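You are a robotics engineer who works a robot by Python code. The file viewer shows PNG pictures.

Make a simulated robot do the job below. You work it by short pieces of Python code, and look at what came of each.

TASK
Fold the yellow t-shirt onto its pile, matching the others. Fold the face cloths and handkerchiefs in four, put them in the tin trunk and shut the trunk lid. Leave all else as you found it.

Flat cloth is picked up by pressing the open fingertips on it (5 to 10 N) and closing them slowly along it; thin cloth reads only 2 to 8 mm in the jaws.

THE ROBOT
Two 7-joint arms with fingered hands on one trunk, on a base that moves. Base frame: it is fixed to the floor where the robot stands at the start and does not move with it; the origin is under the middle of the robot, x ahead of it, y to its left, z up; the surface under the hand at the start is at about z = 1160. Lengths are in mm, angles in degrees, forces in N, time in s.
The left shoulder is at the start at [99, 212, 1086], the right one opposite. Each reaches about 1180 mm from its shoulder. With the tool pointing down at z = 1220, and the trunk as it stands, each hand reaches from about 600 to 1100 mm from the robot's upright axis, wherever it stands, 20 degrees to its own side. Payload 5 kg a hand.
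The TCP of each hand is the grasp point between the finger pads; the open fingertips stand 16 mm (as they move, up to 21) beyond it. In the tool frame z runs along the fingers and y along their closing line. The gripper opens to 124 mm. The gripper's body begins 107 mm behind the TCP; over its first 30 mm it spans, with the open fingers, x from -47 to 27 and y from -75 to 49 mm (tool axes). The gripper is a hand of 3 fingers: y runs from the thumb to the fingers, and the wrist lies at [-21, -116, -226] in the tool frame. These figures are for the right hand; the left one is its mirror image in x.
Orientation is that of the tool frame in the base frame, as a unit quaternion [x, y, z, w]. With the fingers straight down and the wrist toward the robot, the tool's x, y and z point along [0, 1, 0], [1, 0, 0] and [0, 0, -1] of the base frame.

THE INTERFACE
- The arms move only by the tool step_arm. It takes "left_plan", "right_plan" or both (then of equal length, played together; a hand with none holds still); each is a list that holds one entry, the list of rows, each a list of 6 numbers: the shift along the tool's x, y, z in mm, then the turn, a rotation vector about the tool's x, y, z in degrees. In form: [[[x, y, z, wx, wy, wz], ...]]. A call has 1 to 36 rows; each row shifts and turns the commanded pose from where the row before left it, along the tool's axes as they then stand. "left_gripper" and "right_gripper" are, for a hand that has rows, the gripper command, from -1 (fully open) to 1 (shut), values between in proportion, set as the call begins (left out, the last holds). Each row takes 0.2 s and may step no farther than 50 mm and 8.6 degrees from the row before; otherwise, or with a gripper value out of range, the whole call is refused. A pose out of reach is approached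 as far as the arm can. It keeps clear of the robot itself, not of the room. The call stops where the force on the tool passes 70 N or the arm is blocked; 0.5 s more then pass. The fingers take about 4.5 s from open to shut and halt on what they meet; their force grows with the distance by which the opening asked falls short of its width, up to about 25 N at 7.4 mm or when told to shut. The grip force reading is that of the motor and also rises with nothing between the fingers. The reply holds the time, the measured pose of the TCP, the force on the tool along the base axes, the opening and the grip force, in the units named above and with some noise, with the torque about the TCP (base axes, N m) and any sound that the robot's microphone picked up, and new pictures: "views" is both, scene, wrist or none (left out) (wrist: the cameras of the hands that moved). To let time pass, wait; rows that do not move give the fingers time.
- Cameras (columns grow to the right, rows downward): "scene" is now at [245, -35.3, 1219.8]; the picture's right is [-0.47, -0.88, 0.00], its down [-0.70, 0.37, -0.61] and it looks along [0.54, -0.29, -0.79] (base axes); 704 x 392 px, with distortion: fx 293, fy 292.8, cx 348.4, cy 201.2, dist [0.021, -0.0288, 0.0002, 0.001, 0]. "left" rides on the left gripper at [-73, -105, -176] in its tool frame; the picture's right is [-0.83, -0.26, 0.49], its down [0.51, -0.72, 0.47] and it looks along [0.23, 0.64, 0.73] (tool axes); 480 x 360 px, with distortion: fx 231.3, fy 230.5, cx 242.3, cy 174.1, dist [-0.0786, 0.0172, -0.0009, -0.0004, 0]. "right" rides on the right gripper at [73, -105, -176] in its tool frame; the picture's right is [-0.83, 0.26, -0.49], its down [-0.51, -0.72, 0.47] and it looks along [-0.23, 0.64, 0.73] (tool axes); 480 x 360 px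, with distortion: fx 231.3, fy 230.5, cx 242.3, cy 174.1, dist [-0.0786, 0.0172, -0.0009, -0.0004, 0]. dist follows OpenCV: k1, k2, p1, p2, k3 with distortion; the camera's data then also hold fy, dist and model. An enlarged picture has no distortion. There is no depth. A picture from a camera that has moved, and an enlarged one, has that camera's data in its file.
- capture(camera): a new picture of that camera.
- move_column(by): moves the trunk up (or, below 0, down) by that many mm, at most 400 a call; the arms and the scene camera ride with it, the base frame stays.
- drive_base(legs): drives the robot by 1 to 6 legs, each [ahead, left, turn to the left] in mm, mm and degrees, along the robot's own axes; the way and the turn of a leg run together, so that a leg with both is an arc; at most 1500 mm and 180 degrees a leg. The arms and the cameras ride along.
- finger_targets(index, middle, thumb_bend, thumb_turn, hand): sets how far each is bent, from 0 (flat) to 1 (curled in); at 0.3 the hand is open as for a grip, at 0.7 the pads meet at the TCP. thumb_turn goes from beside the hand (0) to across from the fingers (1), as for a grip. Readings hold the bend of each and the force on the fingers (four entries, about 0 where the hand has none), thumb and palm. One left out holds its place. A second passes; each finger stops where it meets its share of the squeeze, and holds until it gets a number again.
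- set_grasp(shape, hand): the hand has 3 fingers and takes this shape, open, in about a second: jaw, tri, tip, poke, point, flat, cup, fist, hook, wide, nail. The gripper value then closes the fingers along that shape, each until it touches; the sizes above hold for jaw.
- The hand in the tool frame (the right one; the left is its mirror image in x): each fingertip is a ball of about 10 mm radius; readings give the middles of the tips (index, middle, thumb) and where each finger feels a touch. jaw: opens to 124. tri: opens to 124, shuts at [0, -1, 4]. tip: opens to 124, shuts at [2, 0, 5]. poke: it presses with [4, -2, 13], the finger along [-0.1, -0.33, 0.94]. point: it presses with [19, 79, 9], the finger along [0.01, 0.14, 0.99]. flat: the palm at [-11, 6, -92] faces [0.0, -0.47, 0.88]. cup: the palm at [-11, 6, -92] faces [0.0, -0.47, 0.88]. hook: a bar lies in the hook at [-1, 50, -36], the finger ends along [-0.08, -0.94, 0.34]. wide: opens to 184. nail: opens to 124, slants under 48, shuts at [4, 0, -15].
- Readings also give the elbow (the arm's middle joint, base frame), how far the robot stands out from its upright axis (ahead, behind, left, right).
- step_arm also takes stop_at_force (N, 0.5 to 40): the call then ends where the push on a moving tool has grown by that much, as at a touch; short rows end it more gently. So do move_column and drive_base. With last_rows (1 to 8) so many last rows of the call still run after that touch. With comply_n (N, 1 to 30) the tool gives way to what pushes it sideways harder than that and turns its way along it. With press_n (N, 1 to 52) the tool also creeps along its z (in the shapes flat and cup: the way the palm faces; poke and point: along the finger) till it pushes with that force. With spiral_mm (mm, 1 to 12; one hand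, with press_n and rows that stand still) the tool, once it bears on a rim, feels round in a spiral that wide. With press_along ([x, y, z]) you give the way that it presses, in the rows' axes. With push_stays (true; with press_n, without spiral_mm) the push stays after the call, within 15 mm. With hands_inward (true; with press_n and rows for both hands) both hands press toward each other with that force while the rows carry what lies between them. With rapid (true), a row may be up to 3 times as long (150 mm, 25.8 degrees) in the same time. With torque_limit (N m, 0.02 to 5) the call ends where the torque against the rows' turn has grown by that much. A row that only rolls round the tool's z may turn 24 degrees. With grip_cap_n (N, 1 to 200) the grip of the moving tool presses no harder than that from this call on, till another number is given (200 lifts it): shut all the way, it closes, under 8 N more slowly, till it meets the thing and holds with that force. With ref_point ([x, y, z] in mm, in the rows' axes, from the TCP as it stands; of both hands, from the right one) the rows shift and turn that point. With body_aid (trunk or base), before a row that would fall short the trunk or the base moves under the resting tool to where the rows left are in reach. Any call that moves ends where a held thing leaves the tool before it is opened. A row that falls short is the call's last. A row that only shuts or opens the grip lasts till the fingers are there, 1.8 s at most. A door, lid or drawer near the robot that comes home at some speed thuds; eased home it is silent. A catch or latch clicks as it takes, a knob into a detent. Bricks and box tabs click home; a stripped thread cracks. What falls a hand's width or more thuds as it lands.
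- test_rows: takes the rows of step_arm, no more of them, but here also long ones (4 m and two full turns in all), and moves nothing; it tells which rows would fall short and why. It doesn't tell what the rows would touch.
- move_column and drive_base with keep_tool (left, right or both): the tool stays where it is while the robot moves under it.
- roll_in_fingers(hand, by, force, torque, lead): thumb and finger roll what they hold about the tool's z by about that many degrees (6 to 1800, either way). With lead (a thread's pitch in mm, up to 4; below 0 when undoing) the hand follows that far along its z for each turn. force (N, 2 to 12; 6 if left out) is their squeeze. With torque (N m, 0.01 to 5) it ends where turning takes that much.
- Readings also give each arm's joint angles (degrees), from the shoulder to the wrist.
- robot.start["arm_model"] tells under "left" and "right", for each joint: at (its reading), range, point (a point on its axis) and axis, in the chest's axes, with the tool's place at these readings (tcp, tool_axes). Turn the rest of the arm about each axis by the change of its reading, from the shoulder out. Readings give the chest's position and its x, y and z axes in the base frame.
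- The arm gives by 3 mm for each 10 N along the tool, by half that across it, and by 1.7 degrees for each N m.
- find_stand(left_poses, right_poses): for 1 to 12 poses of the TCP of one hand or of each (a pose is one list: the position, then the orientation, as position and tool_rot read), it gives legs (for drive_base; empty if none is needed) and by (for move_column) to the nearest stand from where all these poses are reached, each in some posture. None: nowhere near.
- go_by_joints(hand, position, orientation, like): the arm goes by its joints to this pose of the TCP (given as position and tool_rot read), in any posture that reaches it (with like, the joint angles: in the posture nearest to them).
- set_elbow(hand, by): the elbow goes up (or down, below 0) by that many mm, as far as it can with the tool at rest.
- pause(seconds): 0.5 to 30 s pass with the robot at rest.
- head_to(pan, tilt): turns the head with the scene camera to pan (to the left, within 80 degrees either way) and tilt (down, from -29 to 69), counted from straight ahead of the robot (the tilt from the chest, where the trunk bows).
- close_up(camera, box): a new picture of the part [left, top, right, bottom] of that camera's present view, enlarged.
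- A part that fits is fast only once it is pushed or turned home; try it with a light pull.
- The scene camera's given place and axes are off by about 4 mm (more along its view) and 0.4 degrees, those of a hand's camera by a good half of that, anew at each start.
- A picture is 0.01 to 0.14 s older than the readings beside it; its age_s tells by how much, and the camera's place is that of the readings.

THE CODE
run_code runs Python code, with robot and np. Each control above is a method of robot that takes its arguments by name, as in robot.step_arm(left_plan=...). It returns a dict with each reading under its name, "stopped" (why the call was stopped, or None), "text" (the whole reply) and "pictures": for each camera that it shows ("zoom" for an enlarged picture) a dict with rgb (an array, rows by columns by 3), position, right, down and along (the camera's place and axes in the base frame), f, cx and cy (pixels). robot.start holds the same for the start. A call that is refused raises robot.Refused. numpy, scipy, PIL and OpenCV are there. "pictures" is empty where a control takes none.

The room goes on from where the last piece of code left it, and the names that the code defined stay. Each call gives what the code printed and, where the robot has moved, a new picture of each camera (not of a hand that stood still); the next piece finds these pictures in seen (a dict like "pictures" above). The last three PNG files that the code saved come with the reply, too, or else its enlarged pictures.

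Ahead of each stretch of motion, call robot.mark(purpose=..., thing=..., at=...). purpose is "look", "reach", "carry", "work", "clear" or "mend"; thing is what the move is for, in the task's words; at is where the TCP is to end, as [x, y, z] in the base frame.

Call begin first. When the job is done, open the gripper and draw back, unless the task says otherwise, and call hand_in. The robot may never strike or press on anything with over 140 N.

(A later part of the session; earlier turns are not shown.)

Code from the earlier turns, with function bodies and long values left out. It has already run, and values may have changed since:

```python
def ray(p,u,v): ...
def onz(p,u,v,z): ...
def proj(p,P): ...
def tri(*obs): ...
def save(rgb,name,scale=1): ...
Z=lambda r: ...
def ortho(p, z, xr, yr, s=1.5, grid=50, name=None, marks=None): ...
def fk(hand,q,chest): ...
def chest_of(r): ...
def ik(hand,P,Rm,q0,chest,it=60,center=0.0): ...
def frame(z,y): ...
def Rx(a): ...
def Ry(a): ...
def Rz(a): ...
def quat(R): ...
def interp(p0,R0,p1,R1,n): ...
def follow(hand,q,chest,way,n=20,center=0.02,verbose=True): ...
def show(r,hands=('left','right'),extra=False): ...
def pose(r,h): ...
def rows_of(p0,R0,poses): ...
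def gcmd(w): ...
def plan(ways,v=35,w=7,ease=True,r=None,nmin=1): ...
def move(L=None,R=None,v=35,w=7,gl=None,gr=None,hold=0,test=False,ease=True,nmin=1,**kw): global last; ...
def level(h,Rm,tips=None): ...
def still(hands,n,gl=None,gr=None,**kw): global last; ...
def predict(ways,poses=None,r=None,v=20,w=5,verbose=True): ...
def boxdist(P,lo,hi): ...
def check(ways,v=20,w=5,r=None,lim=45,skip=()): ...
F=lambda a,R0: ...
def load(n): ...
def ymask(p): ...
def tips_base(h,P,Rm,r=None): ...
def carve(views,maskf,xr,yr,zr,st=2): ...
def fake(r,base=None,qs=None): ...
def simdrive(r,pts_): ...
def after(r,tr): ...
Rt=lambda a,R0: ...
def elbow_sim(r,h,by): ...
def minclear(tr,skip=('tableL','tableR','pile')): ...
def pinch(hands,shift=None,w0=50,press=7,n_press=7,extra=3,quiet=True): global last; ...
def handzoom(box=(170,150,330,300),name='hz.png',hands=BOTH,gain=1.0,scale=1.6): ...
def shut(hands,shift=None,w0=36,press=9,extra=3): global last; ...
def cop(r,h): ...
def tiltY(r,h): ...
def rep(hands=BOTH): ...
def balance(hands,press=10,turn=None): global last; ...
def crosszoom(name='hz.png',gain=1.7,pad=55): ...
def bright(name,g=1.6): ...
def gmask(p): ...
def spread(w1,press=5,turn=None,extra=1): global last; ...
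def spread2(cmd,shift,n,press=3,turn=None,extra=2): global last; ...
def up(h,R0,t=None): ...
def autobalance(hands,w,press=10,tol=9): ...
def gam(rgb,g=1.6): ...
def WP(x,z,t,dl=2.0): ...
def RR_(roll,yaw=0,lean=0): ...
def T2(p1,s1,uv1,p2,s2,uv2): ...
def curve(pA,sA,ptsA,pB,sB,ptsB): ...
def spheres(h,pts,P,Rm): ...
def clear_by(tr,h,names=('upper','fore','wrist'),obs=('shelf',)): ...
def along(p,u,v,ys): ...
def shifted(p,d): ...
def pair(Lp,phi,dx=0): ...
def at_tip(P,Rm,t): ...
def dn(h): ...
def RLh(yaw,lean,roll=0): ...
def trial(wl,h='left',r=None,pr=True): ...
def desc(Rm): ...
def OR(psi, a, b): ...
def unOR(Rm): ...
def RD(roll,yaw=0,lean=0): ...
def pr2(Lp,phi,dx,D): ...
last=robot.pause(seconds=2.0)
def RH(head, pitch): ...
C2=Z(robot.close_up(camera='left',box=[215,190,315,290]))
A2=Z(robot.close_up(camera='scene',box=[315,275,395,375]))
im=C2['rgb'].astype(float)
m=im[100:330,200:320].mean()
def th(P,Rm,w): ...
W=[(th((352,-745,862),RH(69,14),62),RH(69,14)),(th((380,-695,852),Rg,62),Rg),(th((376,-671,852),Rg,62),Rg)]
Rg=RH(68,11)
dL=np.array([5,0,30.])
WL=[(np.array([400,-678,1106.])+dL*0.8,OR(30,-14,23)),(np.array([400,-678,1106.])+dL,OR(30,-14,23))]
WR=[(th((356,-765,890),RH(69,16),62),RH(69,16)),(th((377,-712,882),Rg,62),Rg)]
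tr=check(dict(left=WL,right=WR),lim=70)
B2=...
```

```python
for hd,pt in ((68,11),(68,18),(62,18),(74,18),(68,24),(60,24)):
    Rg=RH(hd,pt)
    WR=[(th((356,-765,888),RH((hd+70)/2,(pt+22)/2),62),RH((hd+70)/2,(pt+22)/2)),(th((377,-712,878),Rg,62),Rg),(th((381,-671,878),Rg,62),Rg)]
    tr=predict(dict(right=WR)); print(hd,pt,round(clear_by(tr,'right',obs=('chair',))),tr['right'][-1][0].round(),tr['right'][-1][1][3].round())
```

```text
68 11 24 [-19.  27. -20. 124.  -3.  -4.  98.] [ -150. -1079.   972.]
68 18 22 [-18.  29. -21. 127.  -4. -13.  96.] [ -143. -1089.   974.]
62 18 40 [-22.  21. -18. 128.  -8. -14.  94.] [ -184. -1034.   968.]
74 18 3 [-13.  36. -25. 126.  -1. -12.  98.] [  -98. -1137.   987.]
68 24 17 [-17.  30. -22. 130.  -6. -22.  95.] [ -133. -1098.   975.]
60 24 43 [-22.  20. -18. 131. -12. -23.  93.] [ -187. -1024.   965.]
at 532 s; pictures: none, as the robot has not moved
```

```python
Rg=RH(65,12)
WR=[(th((356,-765,890),RH(67,17),62),RH(67,17)),(th((377,-712,881),Rg,62),Rg)]
tr=check(dict(left=WL,right=WR),lim=70)
if minclear(tr)>28:
    move(L=WL,R=WR,v=[12,12],w=4,gr=gcmd(62),hold=3); show(last)
    C3=Z(robot.close_up(camera='left',box=[200,180,360,300])); o=ortho(C3,895,(290,480),(-800,-620),s=4,grid=20,name='o.png')
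    B2=Z(robot.close_up(camera='right',box=[110,130,330,330])); save(gam(B2['rgb'],1.5),'b.png',2.2)
```

```text
left 6 rows; end q [  92.   35.  -78.  143.   72. -102.  137.] elb [ 439. -197. 1301.] err 0.8 minmargin J4 1 | near: {'shelf': (51, 'knuckle', 4)}
right 6 rows; end q [-23.  28. -15. 125.  -2.  -4.  99.] elb [ -174. -1088.   989.] err 0.0 minmargin J4 13 | near: {'tableR': (60, 'fingers', 5), 'chair': (35, 'fore', 3)}
  arm-arm (215, 'thumbtip', 'cam', 5)
t 534.1 stopped: None
  left pos [404.4, -678.4, 1136.1] F [-0.1, -0.2, -0.6] w 0.0 gf 11.3 ff [0.1, 0.0, 0.1, 0.0, 0.0, 0.0]
     q [96.1, 35.2, -81.4, 142.7, 72.7, -98.9, 138.1] elb [440.1, -193.0, 1325.0] tips [[-8.7, 9.5, 5.2], [16.4, 7.2, 4.7], [-1.3, -4.6, 0.3]]
  right pos [413.1, -733.7, 880.9] F [-0.1, 0.2, -0.2] w 59.0 gf 0.0 ff [0.0, 0.0, 0.0, 0.0, 0.1, 0.0]
     q [-22.7, 28.5, -15.3, 125.6, -1.6, -3.9, 97.6] elb [-172.9, -1089.0, 990.0] tips [[9.2, 39.4, 5.1], [-16.1, 40.4, 4.6], [0.3, -41.7, 3.5]]
   left_mean force : [-0.16, -0.21, -0.59]
   right_mean force : [0.0, 0.39, -0.18]
   left joints allow a turn about the tool's z of : [0.0, -40.0]
   right joints allow a turn about the tool's z of : [140.0, -360.0]
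   stops so far : 2
at 534 s; pictures: scene, right, left, o.png, b.png
```

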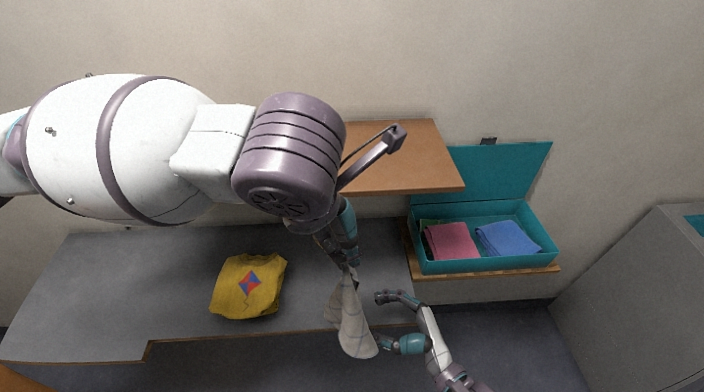

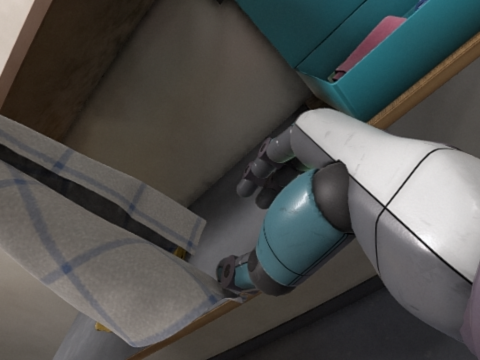

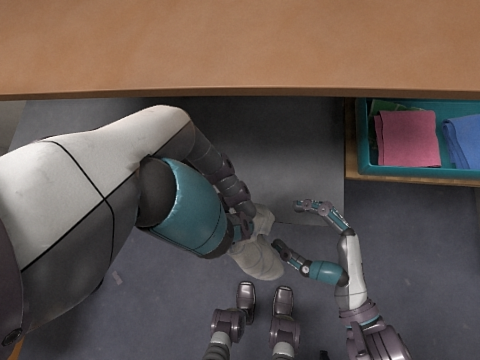

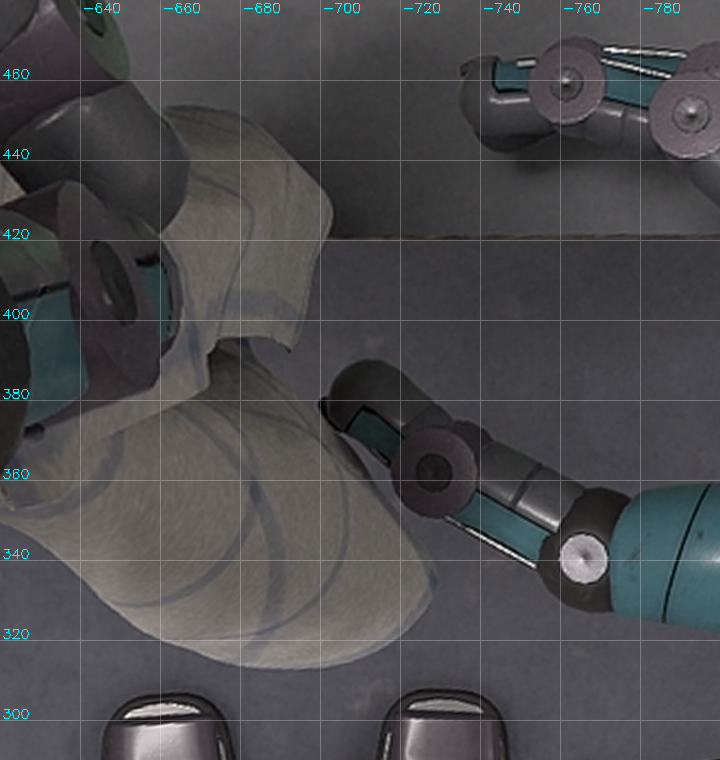

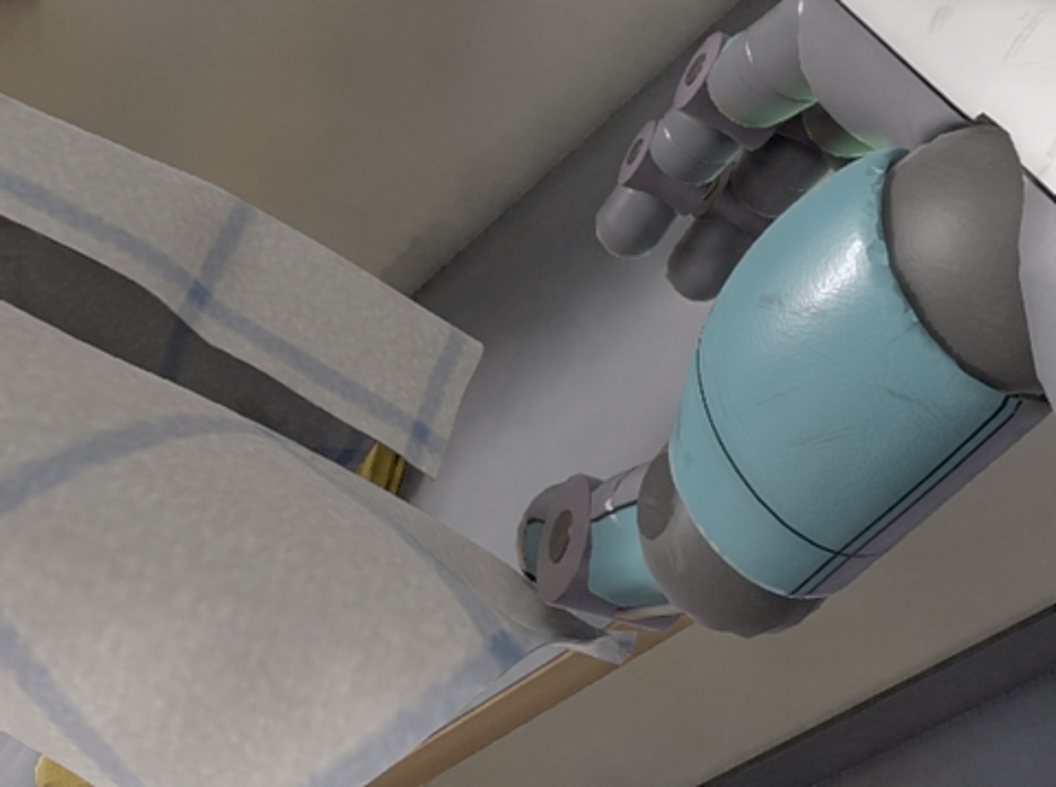

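```python
p,Rm=pose(last,'right')
move(R=[(p+np.array([5,42,0.]),Rg)],v=8,w=4,hold=3); show(last,['right'])
C3=Z(robot.close_up(camera='left',box=[200,180,360,300])); o=ortho(C3,905,(290,480),(-800,-620),s=4,grid=20,name='o.png')
B2=Z(robot.close_up(camera='right',box=[110,130,330,330])); save(gam(B2['rgb'],1.5),'b.png',2.2)
A2=Z(robot.close_up(camera='scene',box=[305,265,415,375])); save(gam(A2['rgb'],1.5),'a.png',1.5)
```

```text
t 536.2 stopped: None
  right pos [418.2, -691.8, 880.5] F [-0.2, 0.3, -0.1] w 59.0 gf 0.1 ff [0.1, 0.0, 0.1, 0.0, 0.1, 0.0]
     q [-20.5, 24.1, -18.7, 125.1, -3.0, -6.3, 95.0] elb [-168.0, -1054.1, 968.2] tips [[9.2, 39.4, 5.1], [-16.1, 40.4, 4.6], [0.3, -41.7, 3.5]]
   left_mean force : [-0.14, -0.21, -0.57]
   right_mean force : [-0.07, 0.28, -0.13]
   right joints allow a turn about the tool's z of : [140.0, -300.0]
   stops so far : 2
at 538 s; pictures: scene, right, o.png, b.png, a.png
```

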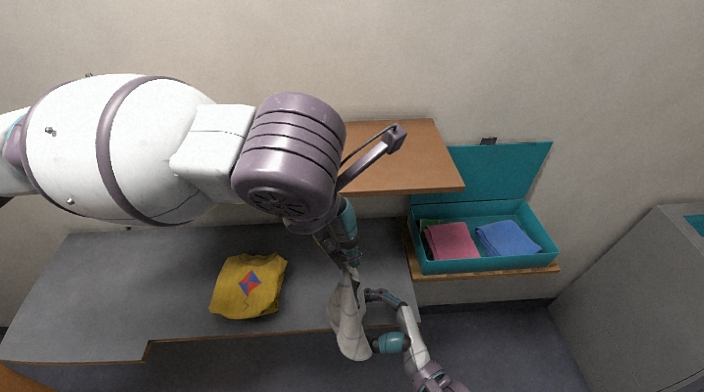

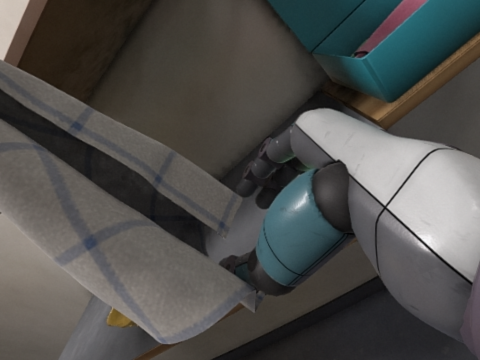

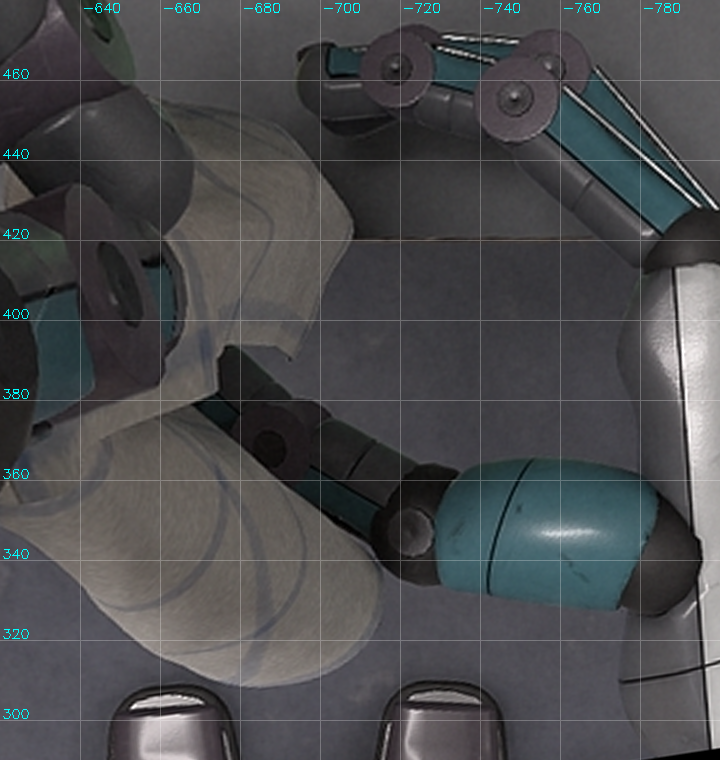

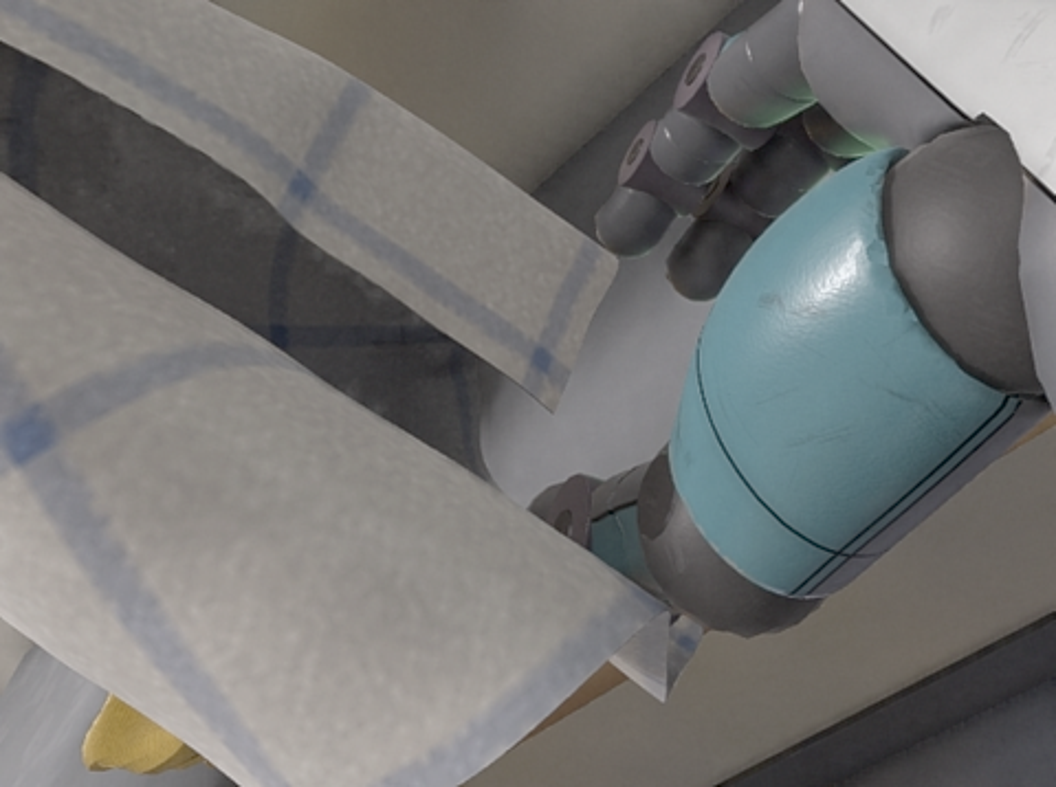

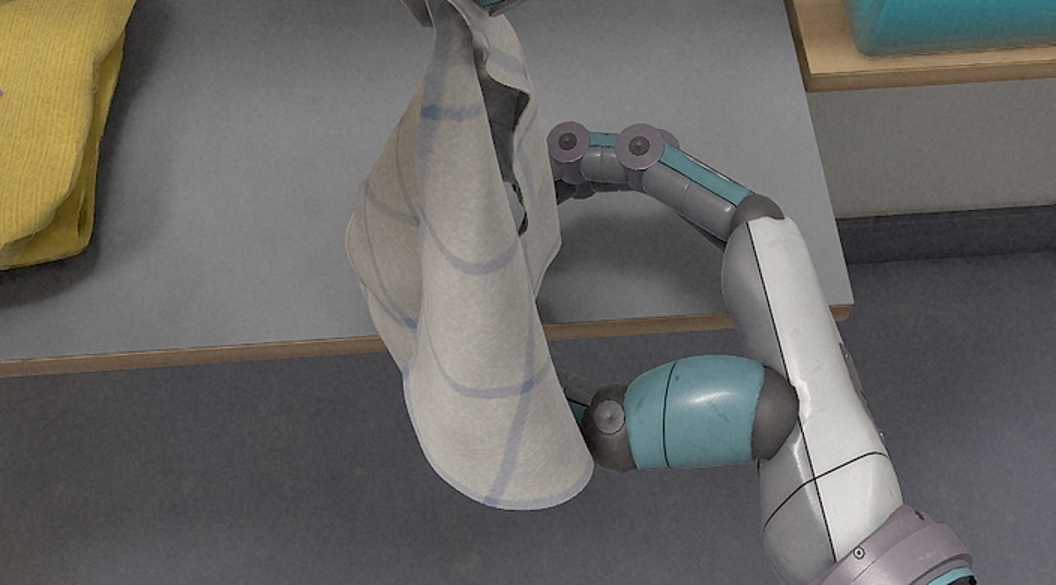

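```python
p,Rm=pose(last,'right')
W=[(p+np.array([-1,1,24.]),RH(64,13)),(p+np.array([-2,0,46.]),RH(61,15))]
tr=check(dict(right=W),lim=70)
move(R=W,v=9,w=4,hold=2); show(last,['right'])
C3=Z(robot.close_up(camera='left',box=[200,180,360,300])); o=ortho(C3,925,(290,480),(-800,-620),s=4,grid=20,name='o.png')
B2=Z(robot.close_up(camera='right',box=[130,130,330,330])); save(gam(B2['rgb'],1.5),'b.png',2.2)
```

```text
right 4 rows; end q [-23.  20. -17. 133.  -6. -16.  93.] elb [ -192. -1025.   968.] err 0.0 minmargin J4 11 | near: {'tableR': (66, 'fingers', 0), 'chair': (60, 'fore', 0)}
  arm-arm (153, 'thumbtip', 'cam', 3)
t 539.4 stopped: None
  right pos [416.3, -691.7, 927.0] F [-0.1, 0.3, -0.2] w 59.0 gf 0.0 ff [0.0, 0.1, 0.0, 0.0, 0.0, 0.0]
     q [-22.9, 20.6, -17.4, 133.5, -8.6, -16.8, 95.8] elb [-189.9, -1028.1, 969.1] tips [[9.2, 39.4, 5.1], [-16.1, 40.4, 4.6], [0.3, -41.7, 3.5]]
   left_mean force : [0.0, -0.25, -0.76]
   right_mean force : [-0.08, 0.35, -0.11]
   right joints allow a turn about the tool's z of : [110.0, -290.0]
   stops so far : 2
at 540 s; pictures: scene, right, o.png, b.png
```

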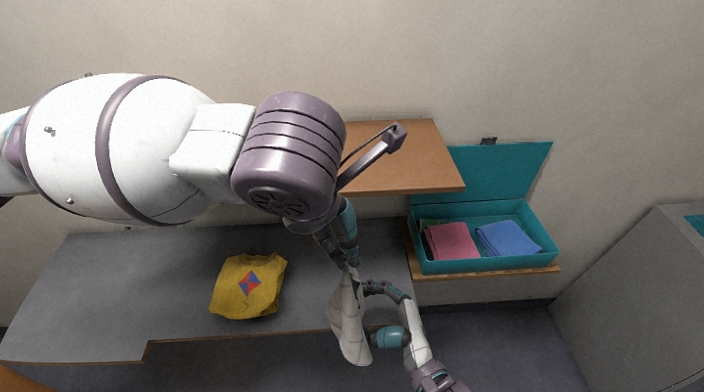

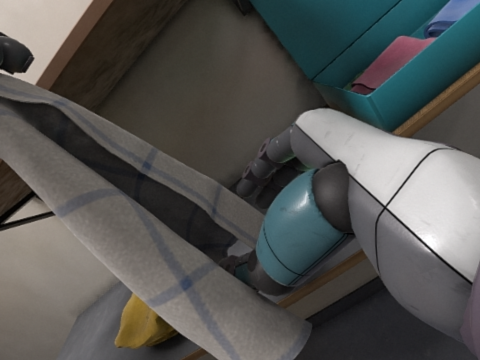

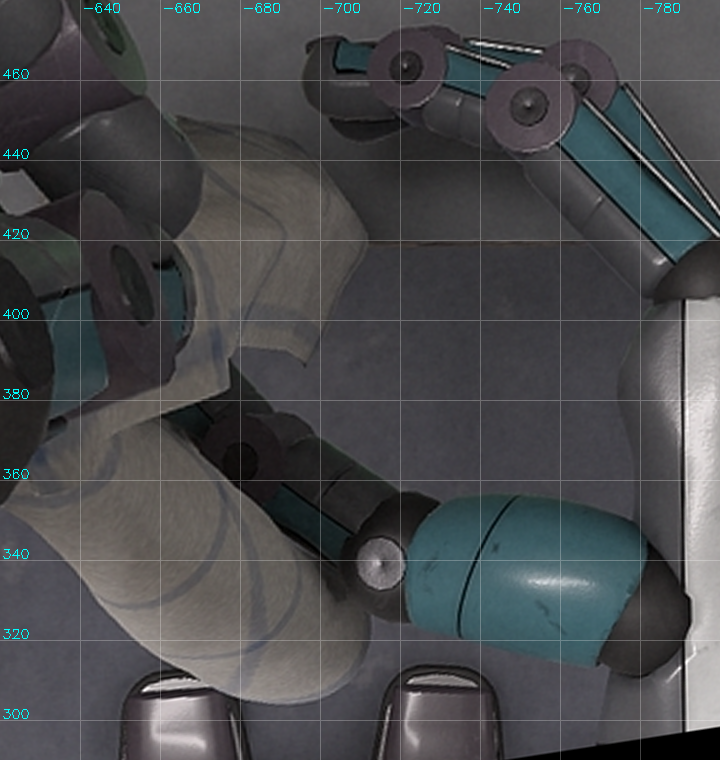

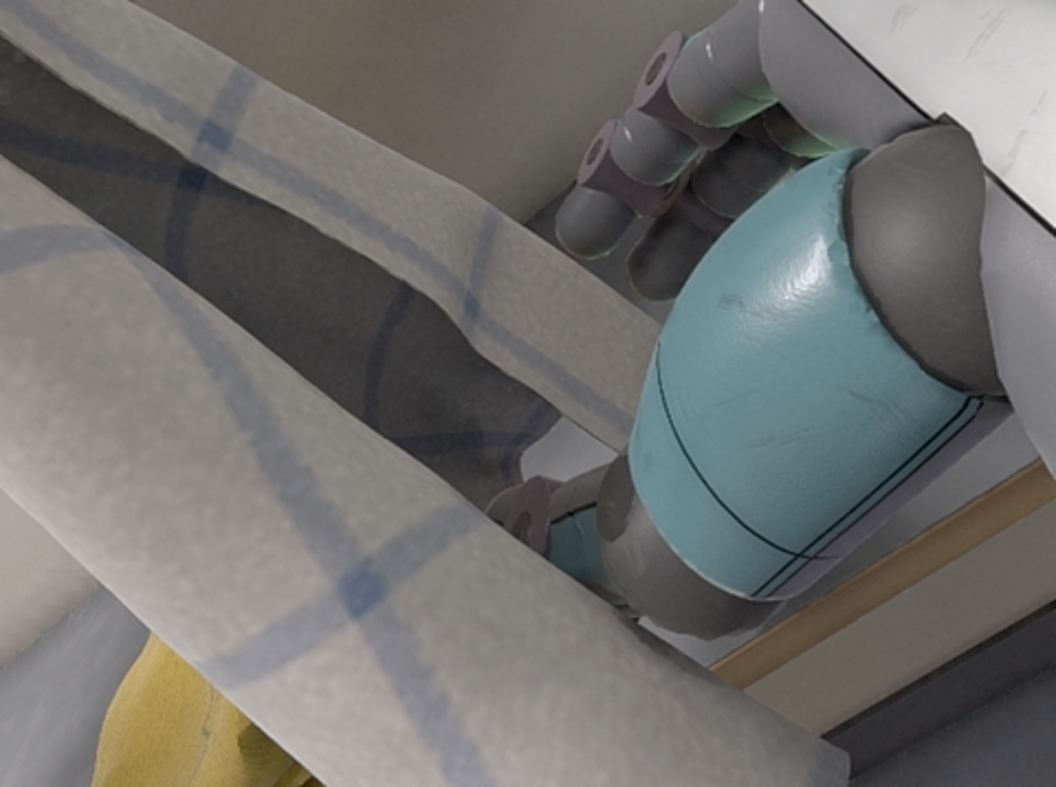

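```python
W=[((409,-697,927),RH(47,16))]
tr=check(dict(right=W),lim=70); move(R=W,v=2.2,w=1.8,test=True)
robot.mark(purpose='work',thing='white handkerchief',at=[409,-697,927])
move(R=W,v=2.2,w=1.8,gr=1,hold=7); show(last)
C3=Z(robot.close_up(camera='left',box=[200,180,360,300])); o=ortho(C3,925,(290,480),(-800,-620),s=4,grid=20,name='o.png')
B2=Z(robot.close_up(camera='right',box=[130,130,330,330])); save(gam(B2['rgb'],1.5),'b.png',2.2)
A2=Z(robot.close_up(camera='scene',box=[305,265,415,375])); save(gam(A2['rgb'],1.5),'a.png',1.5)
```

```text
right 4 rows; end q [-31.   2. -14. 135. -20. -16.  92.] elb [-259. -879.  982.] err 0.0 minmargin J4 9 | near: {}
  arm-arm (153, 'thumbtip', 'cam', 0)
9 rows; every row is in reach
right fingertips at the last pose, as now bent (base frame): [[444.0, -719.0, 934.0], [439.0, -724.0, 910.0], [381.0, -666.0, 926.0]]
t 544.2 stopped: None
  left pos [404.6, -678.5, 1136.3] F [0.0, -0.1, -0.7] w 0.0 gf 11.3 ff [0.0, 0.1, 0.0, 0.1, 0.0, 0.1]
     q [95.8, 35.3, -81.6, 142.6, 72.6, -98.7, 138.0] elb [438.8, -193.1, 1325.9] tips [[-8.7, 9.5, 5.2], [16.4, 7.2, 4.7], [-1.3, -4.6, 0.3]]
  right pos [409.1, -697.0, 927.3] F [0.1, 0.5, -0.1] w 0.0 gf 25.2 ff [0.1, 0.0, 0.0, 0.0, 0.1, 0.0]
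     q [-26.9, 13.8, -20.9, 134.3, -46.2, -22.9, 125.2] elb [-228.1, -970.9, 974.0] tips [[7.3, 2.8, 4.8], [-14.6, 2.8, 5.0], [-0.9, -9.6, 5.6]]
   left_mean force : [0.08, -0.24, -0.64]
   right_mean force : [0.05, 0.52, -0.06]
   right joints allow a turn about the tool's z of : [50.0, -10.0]
   stops so far : 2
at 545 s; pictures: scene, right, o.png, b.png, a.png
```

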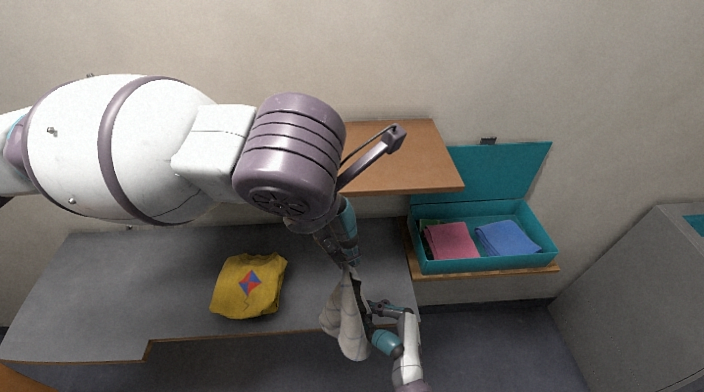

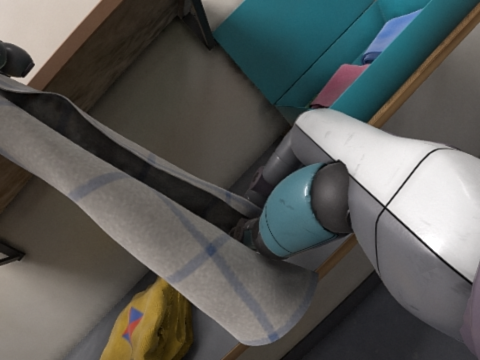

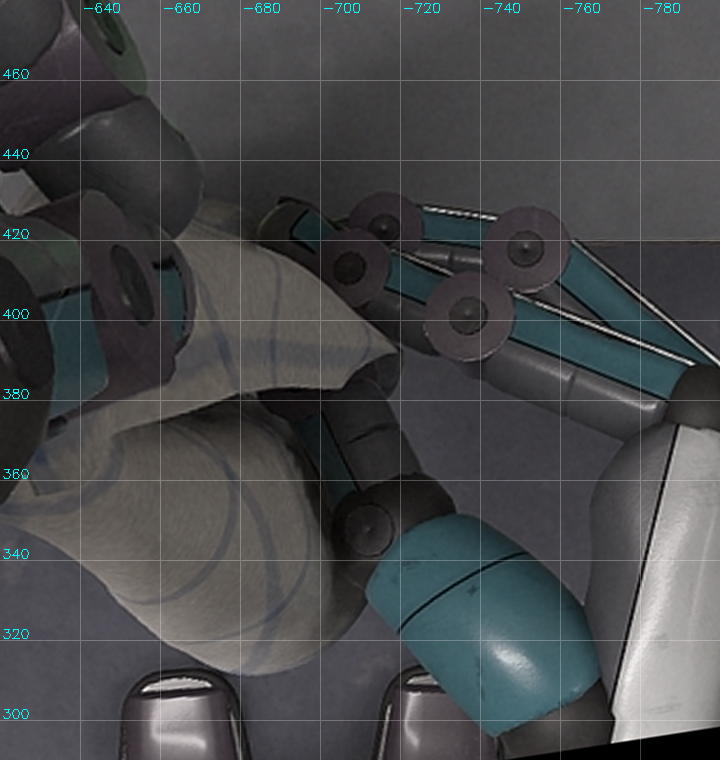

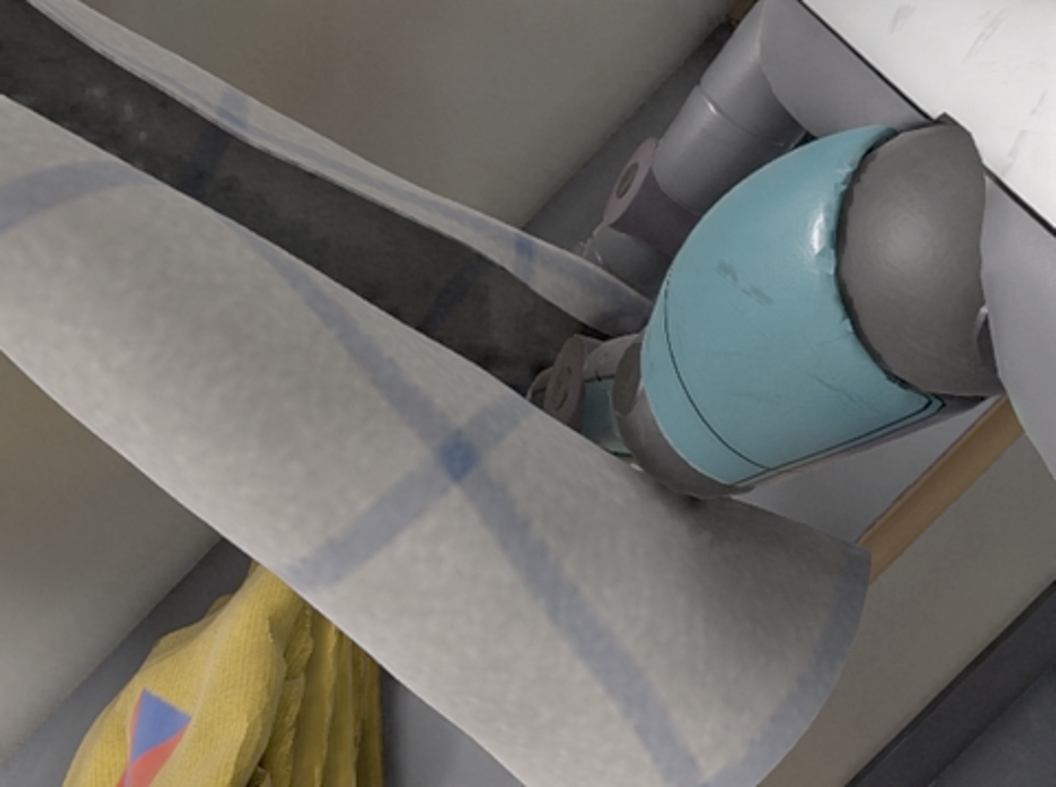

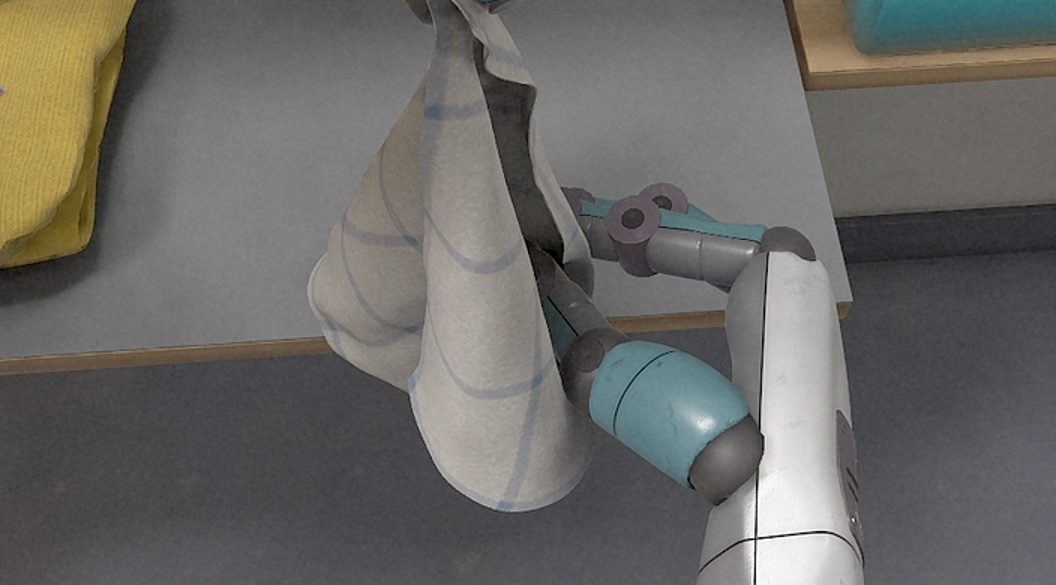

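```python
Ls=[(396,-674,1105),(372,-655,1015),(356,-625,915),(366,-612,862)]
Rs=[pr2(Ls[0],18,-18,198),pr2(Ls[1],44,-22,192),pr2(Ls[2],72,0,189),pr2(Ls[3],86,7,188)]
WL=list(zip(Ls,[OR(20,-19,17),OR(6,-19,9),OR(-4,-12,3),OR(-5,-8,0)]))
WR=list(zip(Rs,[RH(64,30),RH(84,52),RD(15,3,-9),RD(-2,0,-10)]))
print(np.round(Rs))
tr=check(dict(left=WL,right=WR),lim=70)
for h in tr: print(h,[t[0].round().astype(int).tolist() for t in tr[h][::4]])
print([t[1][3].round().tolist() for t in tr['right'][::2]])
ps=move(L=WL,R=WR,v=16,w=4.5,test=True)
print([round(np.linalg.norm(x[0]-y[0])) for x,y in zip(ps['left'],ps['right'])])
```

```text
[[ 378. -735.  917.]
 [ 350. -787.  878.]
 [ 356. -805.  857.]
 [ 373. -799.  849.]]
left 21 rows; end q [  82.   39. -117.  139.   21.  -86.  107.] elb [ 393. -166. 1213.] err 12.0 minmargin J4 1 | near: {'shelf': (51, 'knuckle', 0), 'tableR': (50, 'fingers', 20)}
right 21 rows; end q [ 25.  51. -56. 140.  13. -91.  68.] elb [  133. -1222.  1052.] err 0.0 minmargin J4 2 | near: {'tableR': (34, 'fingers', 20), 'chair': (27, 'fore', 3)}
  arm-arm (3, 'cam', 'cam', 20)
left [[96, 35, -82, 142, 73, -99, 137], [94, 36, -84, 141, 71, -97, 127], [91, 37, -90, 143, 63, -93, 118], [88, 39, -101, 143, 48, -89, 111], [85, 40, -112, 143, 30, -86, 108], [82, 39, -117, 139, 21, -86, 107]]
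right [[-26, 17, -21, 135, -44, -24, 124], [-21, 41, -25, 140, -26, -33, 119], [-15, 60, -30, 141, -14, -35, 111], [2, 69, -42, 142, 4, -44, 93], [17, 63, -50, 142, 19, -67, 74], [25, 51, -56, 140, 13, -91, 68]]
[[-220.0, -994.0, 976.0], [-182.0, -1090.0, 996.0], [-134.0, -1174.0, 1033.0], [-87.0, -1235.0, 1078.0], [-45.0, -1276.0, 1122.0], [-4.0, -1298.0, 1153.0], [33.0, -1304.0, 1162.0], [62.0, -1298.0, 1151.0], [87.0, -1280.0, 1121.0], [115.0, -1246.0, 1077.0], [133.0, -1222.0, 1052.0]]
23 rows; left hand would fall short: row 15 (row 15: joint 4 at its end (1 is at the shoulder); short by 9.0 mm and 1.0 degrees; another posture of the arm reaches the last pose; with body_aid the robot looks for a place from which the rows are in reach)
left fingertips at the last pose, as now bent (base frame): [[374.0, -622.0, 856.0], [374.0, -596.0, 857.0], [363.0, -612.0, 862.0]]
right fingertips at the last pose, as now bent (base frame): [[375.0, -793.0, 843.0], [376.0, -815.0, 844.0], [363.0, -801.0, 846.0]]
[209, 207, 204, 202, 200, 197, 196, 195, 195, 194, 194, 192, 190, 188, 188, 188, 188, 189, 189, 189, 189, 188, 188]
at 545 s; pictures: scene
```

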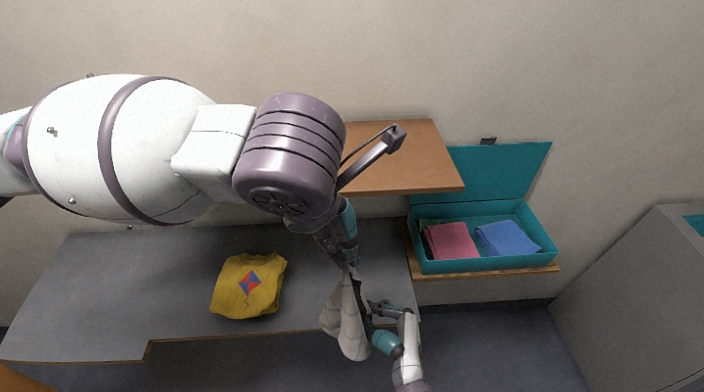

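```python
Ls=[(398,-674,1112),(376,-655,1022),(360,-625,918),(366,-612,860)]
Rs=[pr2(Ls[0],18,-18,198),pr2(Ls[1],44,-22,192),pr2(Ls[2],72,0,190),pr2(Ls[3],86,7,189)]
WL=list(zip(Ls,[OR(18,-19,17),OR(-2,-20,12),OR(-16,-14,9),OR(-22,-8,8)]))
WR=list(zip(Rs,[RH(62,34),RH(86,54),RD(17,8,-9),RD(2,10,-10)]))
print(np.round(Rs))
tr=check(dict(left=WL,right=WR),lim=70)
for h in tr: print(h,[t[0].round().astype(int).tolist() for t in tr[h][::4]])
ps=move(L=WL,R=WR,v=16,w=4.5,test=True)
print([round(np.linalg.norm(x[0]-y[0])) for x,y in zip(ps['left'],ps['right'])])
```

```text
[[ 380. -735.  924.]
 [ 354. -787.  885.]
 [ 360. -806.  859.]
 [ 373. -800.  847.]]
left 21 rows; end q [  77.   50. -114.  139.   14.  -62.   91.] elb [ 324.  -94. 1213.] err 12.7 minmargin J4 1 | near: {'shelf': (50, 'knuckle', 3), 'tableR': (49, 'fingers', 20)}
right 21 rows; end q [ 24.  56. -55. 140.  18. -79.  61.] elb [  125. -1247.  1081.] err 12.4 minmargin J4 1 | near: {'tableR': (32, 'fingers', 20), 'chair': (25, 'fore', 3)}
  arm-arm (87, 'cam', 'cam', 20)
left [[96, 35, -82, 142, 73, -99, 137], [95, 36, -84, 141, 72, -96, 125], [91, 40, -89, 143, 62, -89, 113], [88, 44, -99, 143, 49, -78, 101], [83, 49, -109, 143, 29, -68, 94], [77, 50, -114, 139, 14, -62, 91]]
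right [[-26, 16, -22, 135, -44, -25, 124], [-20, 39, -26, 143, -25, -40, 114], [-13, 59, -30, 143, -11, -40, 107], [1, 69, -40, 142, 7, -42, 90], [17, 66, -49, 141, 24, -59, 70], [24, 56, -55, 140, 18, -79, 61]]
24 rows; left hand would fall short: row 15 (row 15: joint 4 at its end (1 is at the shoulder); short by 8.0 mm and 1.0 degrees; another posture of the arm reaches the last pose; with body_aid the robot looks for a place from which the rows are in reach)
right hand would fall short: row 8 (row 8: joint 4 at its end (1 is at the shoulder); short by 6.0 mm and 2.0 degrees; another posture of the arm reaches the last pose; with body_aid the robot looks for a place from which the rows are in reach)
left fingertips at the last pose, as now bent (base frame): [[371.0, -624.0, 856.0], [379.0, -600.0, 853.0], [363.0, -611.0, 860.0]]
right fingertips at the last pose, as now bent (base frame): [[374.0, -794.0, 842.0], [378.0, -816.0, 841.0], [363.0, -804.0, 844.0]]
[210, 209, 206, 204, 201, 198, 196, 195, 194, 194, 194, 193, 192, 190, 189, 189, 189, 189, 190, 190, 190, 189, 189, 189]
at 545 s; pictures: scene
```

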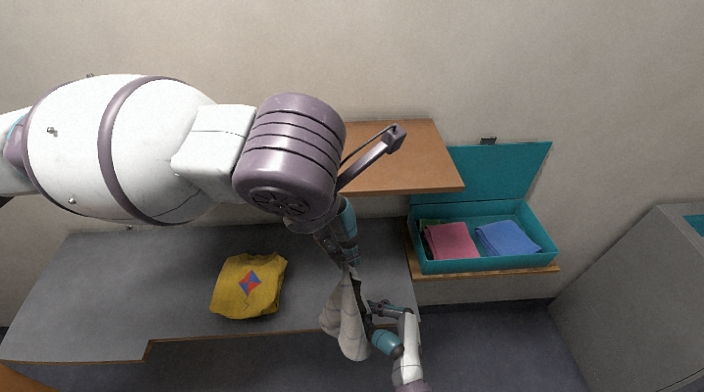

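```python
Ls=[(400,-674,1112),(378,-655,1022),(364,-625,916),(366,-612,860)]
Rs=[pr2(Ls[0],18,-10,197),pr2(Ls[1],44,-18,192),pr2(Ls[2],72,-2,190),pr2(Ls[3],86,7,189)]
WL=list(zip(Ls,[OR(18,-19,17),OR(-2,-23,12),OR(-16,-17,9),OR(-22,-8,8)]))
WR=list(zip(Rs,[RH(66,32),RH(90,53),RD(17,8,-10),RD(2,10,-10)]))
tr=check(dict(left=WL,right=WR),lim=70)
err=max(t[4] for h in tr for t in tr[h])
ps=move(L=WL,R=WR,v=16,w=4.5,test=True)
if err<3 and minclear(tr)>22:
    robot.mark(purpose='carry',thing='white handkerchief',at=[366,-612,860])
    move(L=WL,R=WR,v=16,w=4.5,hold=5); show(last)
    ZR=Z(robot.close_up(camera='right',box=[10,90,330,335])); save(gam(ZR['rgb'],1.3),'a.png',1.9)
    ZL=Z(robot.close_up(camera='left',box=[150,90,470,335])); save(gam(ZL['rgb'],1.3),'b.png',1.9)
    ZA=Z(robot.close_up(camera='scene',box=[270,280,450,392])); save(gam(ZA['rgb'],1.3),'c.png',1.5)
```

```text
left 21 rows; end q [  71.   52. -107.  139.   15.  -63.   85.] elb [ 300.  -86. 1188.] err 0.0 minmargin J4 2 | near: {'shelf': (49, 'knuckle', 4), 'tableR': (49, 'fingers', 20)}
right 21 rows; end q [ 27.  57. -58. 140.  18. -79.  63.] elb [  135. -1252.  1091.] err 0.0 minmargin J4 2 | near: {'tableR': (32, 'fingers', 20), 'chair': (20, 'fore', 3)}
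  arm-arm (87, 'cam', 'cam', 20)
25 rows; every row is in reach
left fingertips at the last pose, as now bent (base frame): [[371.0, -624.0, 856.0], [378.0, -600.0, 853.0], [362.0, -611.0, 860.0]]
right fingertips at the last pose, as now bent (base frame): [[374.0, -793.0, 842.0], [378.0, -815.0, 841.0], [363.0, -803.0, 844.0]]
at 545 s; pictures: scene
```

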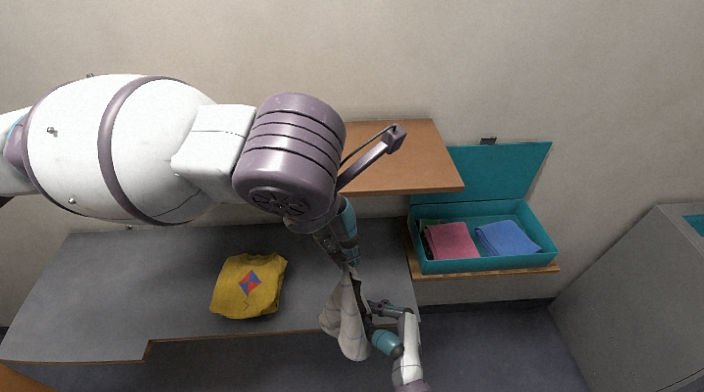

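```python
Ls=[(402,-682,1112),(378,-657,1026),(364,-625,916),(366,-612,860)]
Rs=[pr2(Ls[0],25,-12,196),pr2(Ls[1],47,-16,192),pr2(Ls[2],72,-2,190),pr2(Ls[3],86,7,189)]
WL=list(zip(Ls,[OR(18,-19,17),OR(-2,-23,12),OR(-16,-17,9),OR(-22,-8,8)]))
WR=list(zip(Rs,[RH(62,22),RH(88,48),RD(18,8,-10),RD(2,10,-10)]))
tr=check(dict(left=WL,right=WR),lim=70)
err=max(t[4] for h in tr for t in tr[h])
ps=move(L=WL,R=WR,v=16,w=4.5,test=True); print([round(np.linalg.norm(x[0]-y[0])) for x,y in zip(ps['left'],ps['right'])])
if err<3 and minclear(tr)>28:
    robot.mark(purpose='carry',thing='white handkerchief',at=[366,-612,860])
    move(L=WL,R=WR,v=16,w=4.5,hold=5); show(last)
    ZR=Z(robot.close_up(camera='right',box=[10,90,330,335])); save(gam(ZR['rgb'],1.3),'a.png',1.9)
    ZL=Z(robot.close_up(camera='left',box=[150,90,470,335])); save(gam(ZL['rgb'],1.3),'b.png',1.9)
    ZA=Z(robot.close_up(camera='scene',box=[270,280,450,392])); save(gam(ZA['rgb'],1.3),'c.png',1.5)
```

```text
left 21 rows; end q [  71.   52. -107.  139.   15.  -63.   85.] elb [ 300.  -86. 1188.] err 0.0 minmargin J4 2 | near: {'shelf': (47, 'knuckle', 3), 'tableR': (49, 'fingers', 20)}
right 21 rows; end q [ 30.  58. -61. 140.  18. -78.  65.] elb [  144. -1255.  1100.] err 0.0 minmargin J4 4 | near: {'tableR': (32, 'fingers', 20), 'chair': (39, 'fore', 2)}
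  arm-arm (87, 'cam', 'cam', 20)
25 rows; every row is in reach
left fingertips at the last pose, as now bent (base frame): [[371.0, -624.0, 856.0], [378.0, -600.0, 853.0], [362.0, -611.0, 860.0]]
right fingertips at the last pose, as now bent (base frame): [[374.0, -794.0, 842.0], [378.0, -815.0, 841.0], [363.0, -804.0, 844.0]]
[208, 204, 201, 199, 197, 194, 192, 192, 192, 192, 193, 193, 192, 191, 190, 190, 189, 189, 190, 190, 190, 190, 189, 189, 189]
t 551.0 stopped: None
  left pos [366.3, -611.7, 860.6] F [0.1, -0.3, -0.3] w 0.0 gf 11.3 ff [0.0, 0.1, 0.1, 0.0, 0.0, 0.0]
     q [70.3, 52.2, -105.9, 139.3, 14.8, -63.3, 85.1] elb [298.0, -85.0, 1186.0] tips [[-9.2, 9.8, 3.4], [15.7, 7.2, 4.7], [-1.1, -3.8, 1.7]]
  right pos [373.0, -801.0, 847.4] F [0.1, 0.1, -0.3] w 0.0 gf 25.0 ff [0.0, 0.0, 0.1, 0.0, 0.0, 0.0]
     q [28.8, 57.3, -59.4, 140.2, 18.3, -79.1, 64.0] elb [140.9, -1253.0, 1094.0] tips [[7.3, 2.8, 4.8], [-14.6, 2.8, 5.0], [-1.7, -9.7, 5.2]]
   left_mean force : [0.11, -0.24, -0.23]
   right_mean force : [0.01, 0.09, -0.38]
   left joints allow a turn about the tool's z of : [60.0, -90.0]
   right joints allow a turn about the tool's z of : [40.0, -260.0]
   stops so far : 2
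at 551 s; pictures: scene, right, left, a.png, b.png, c.png
```

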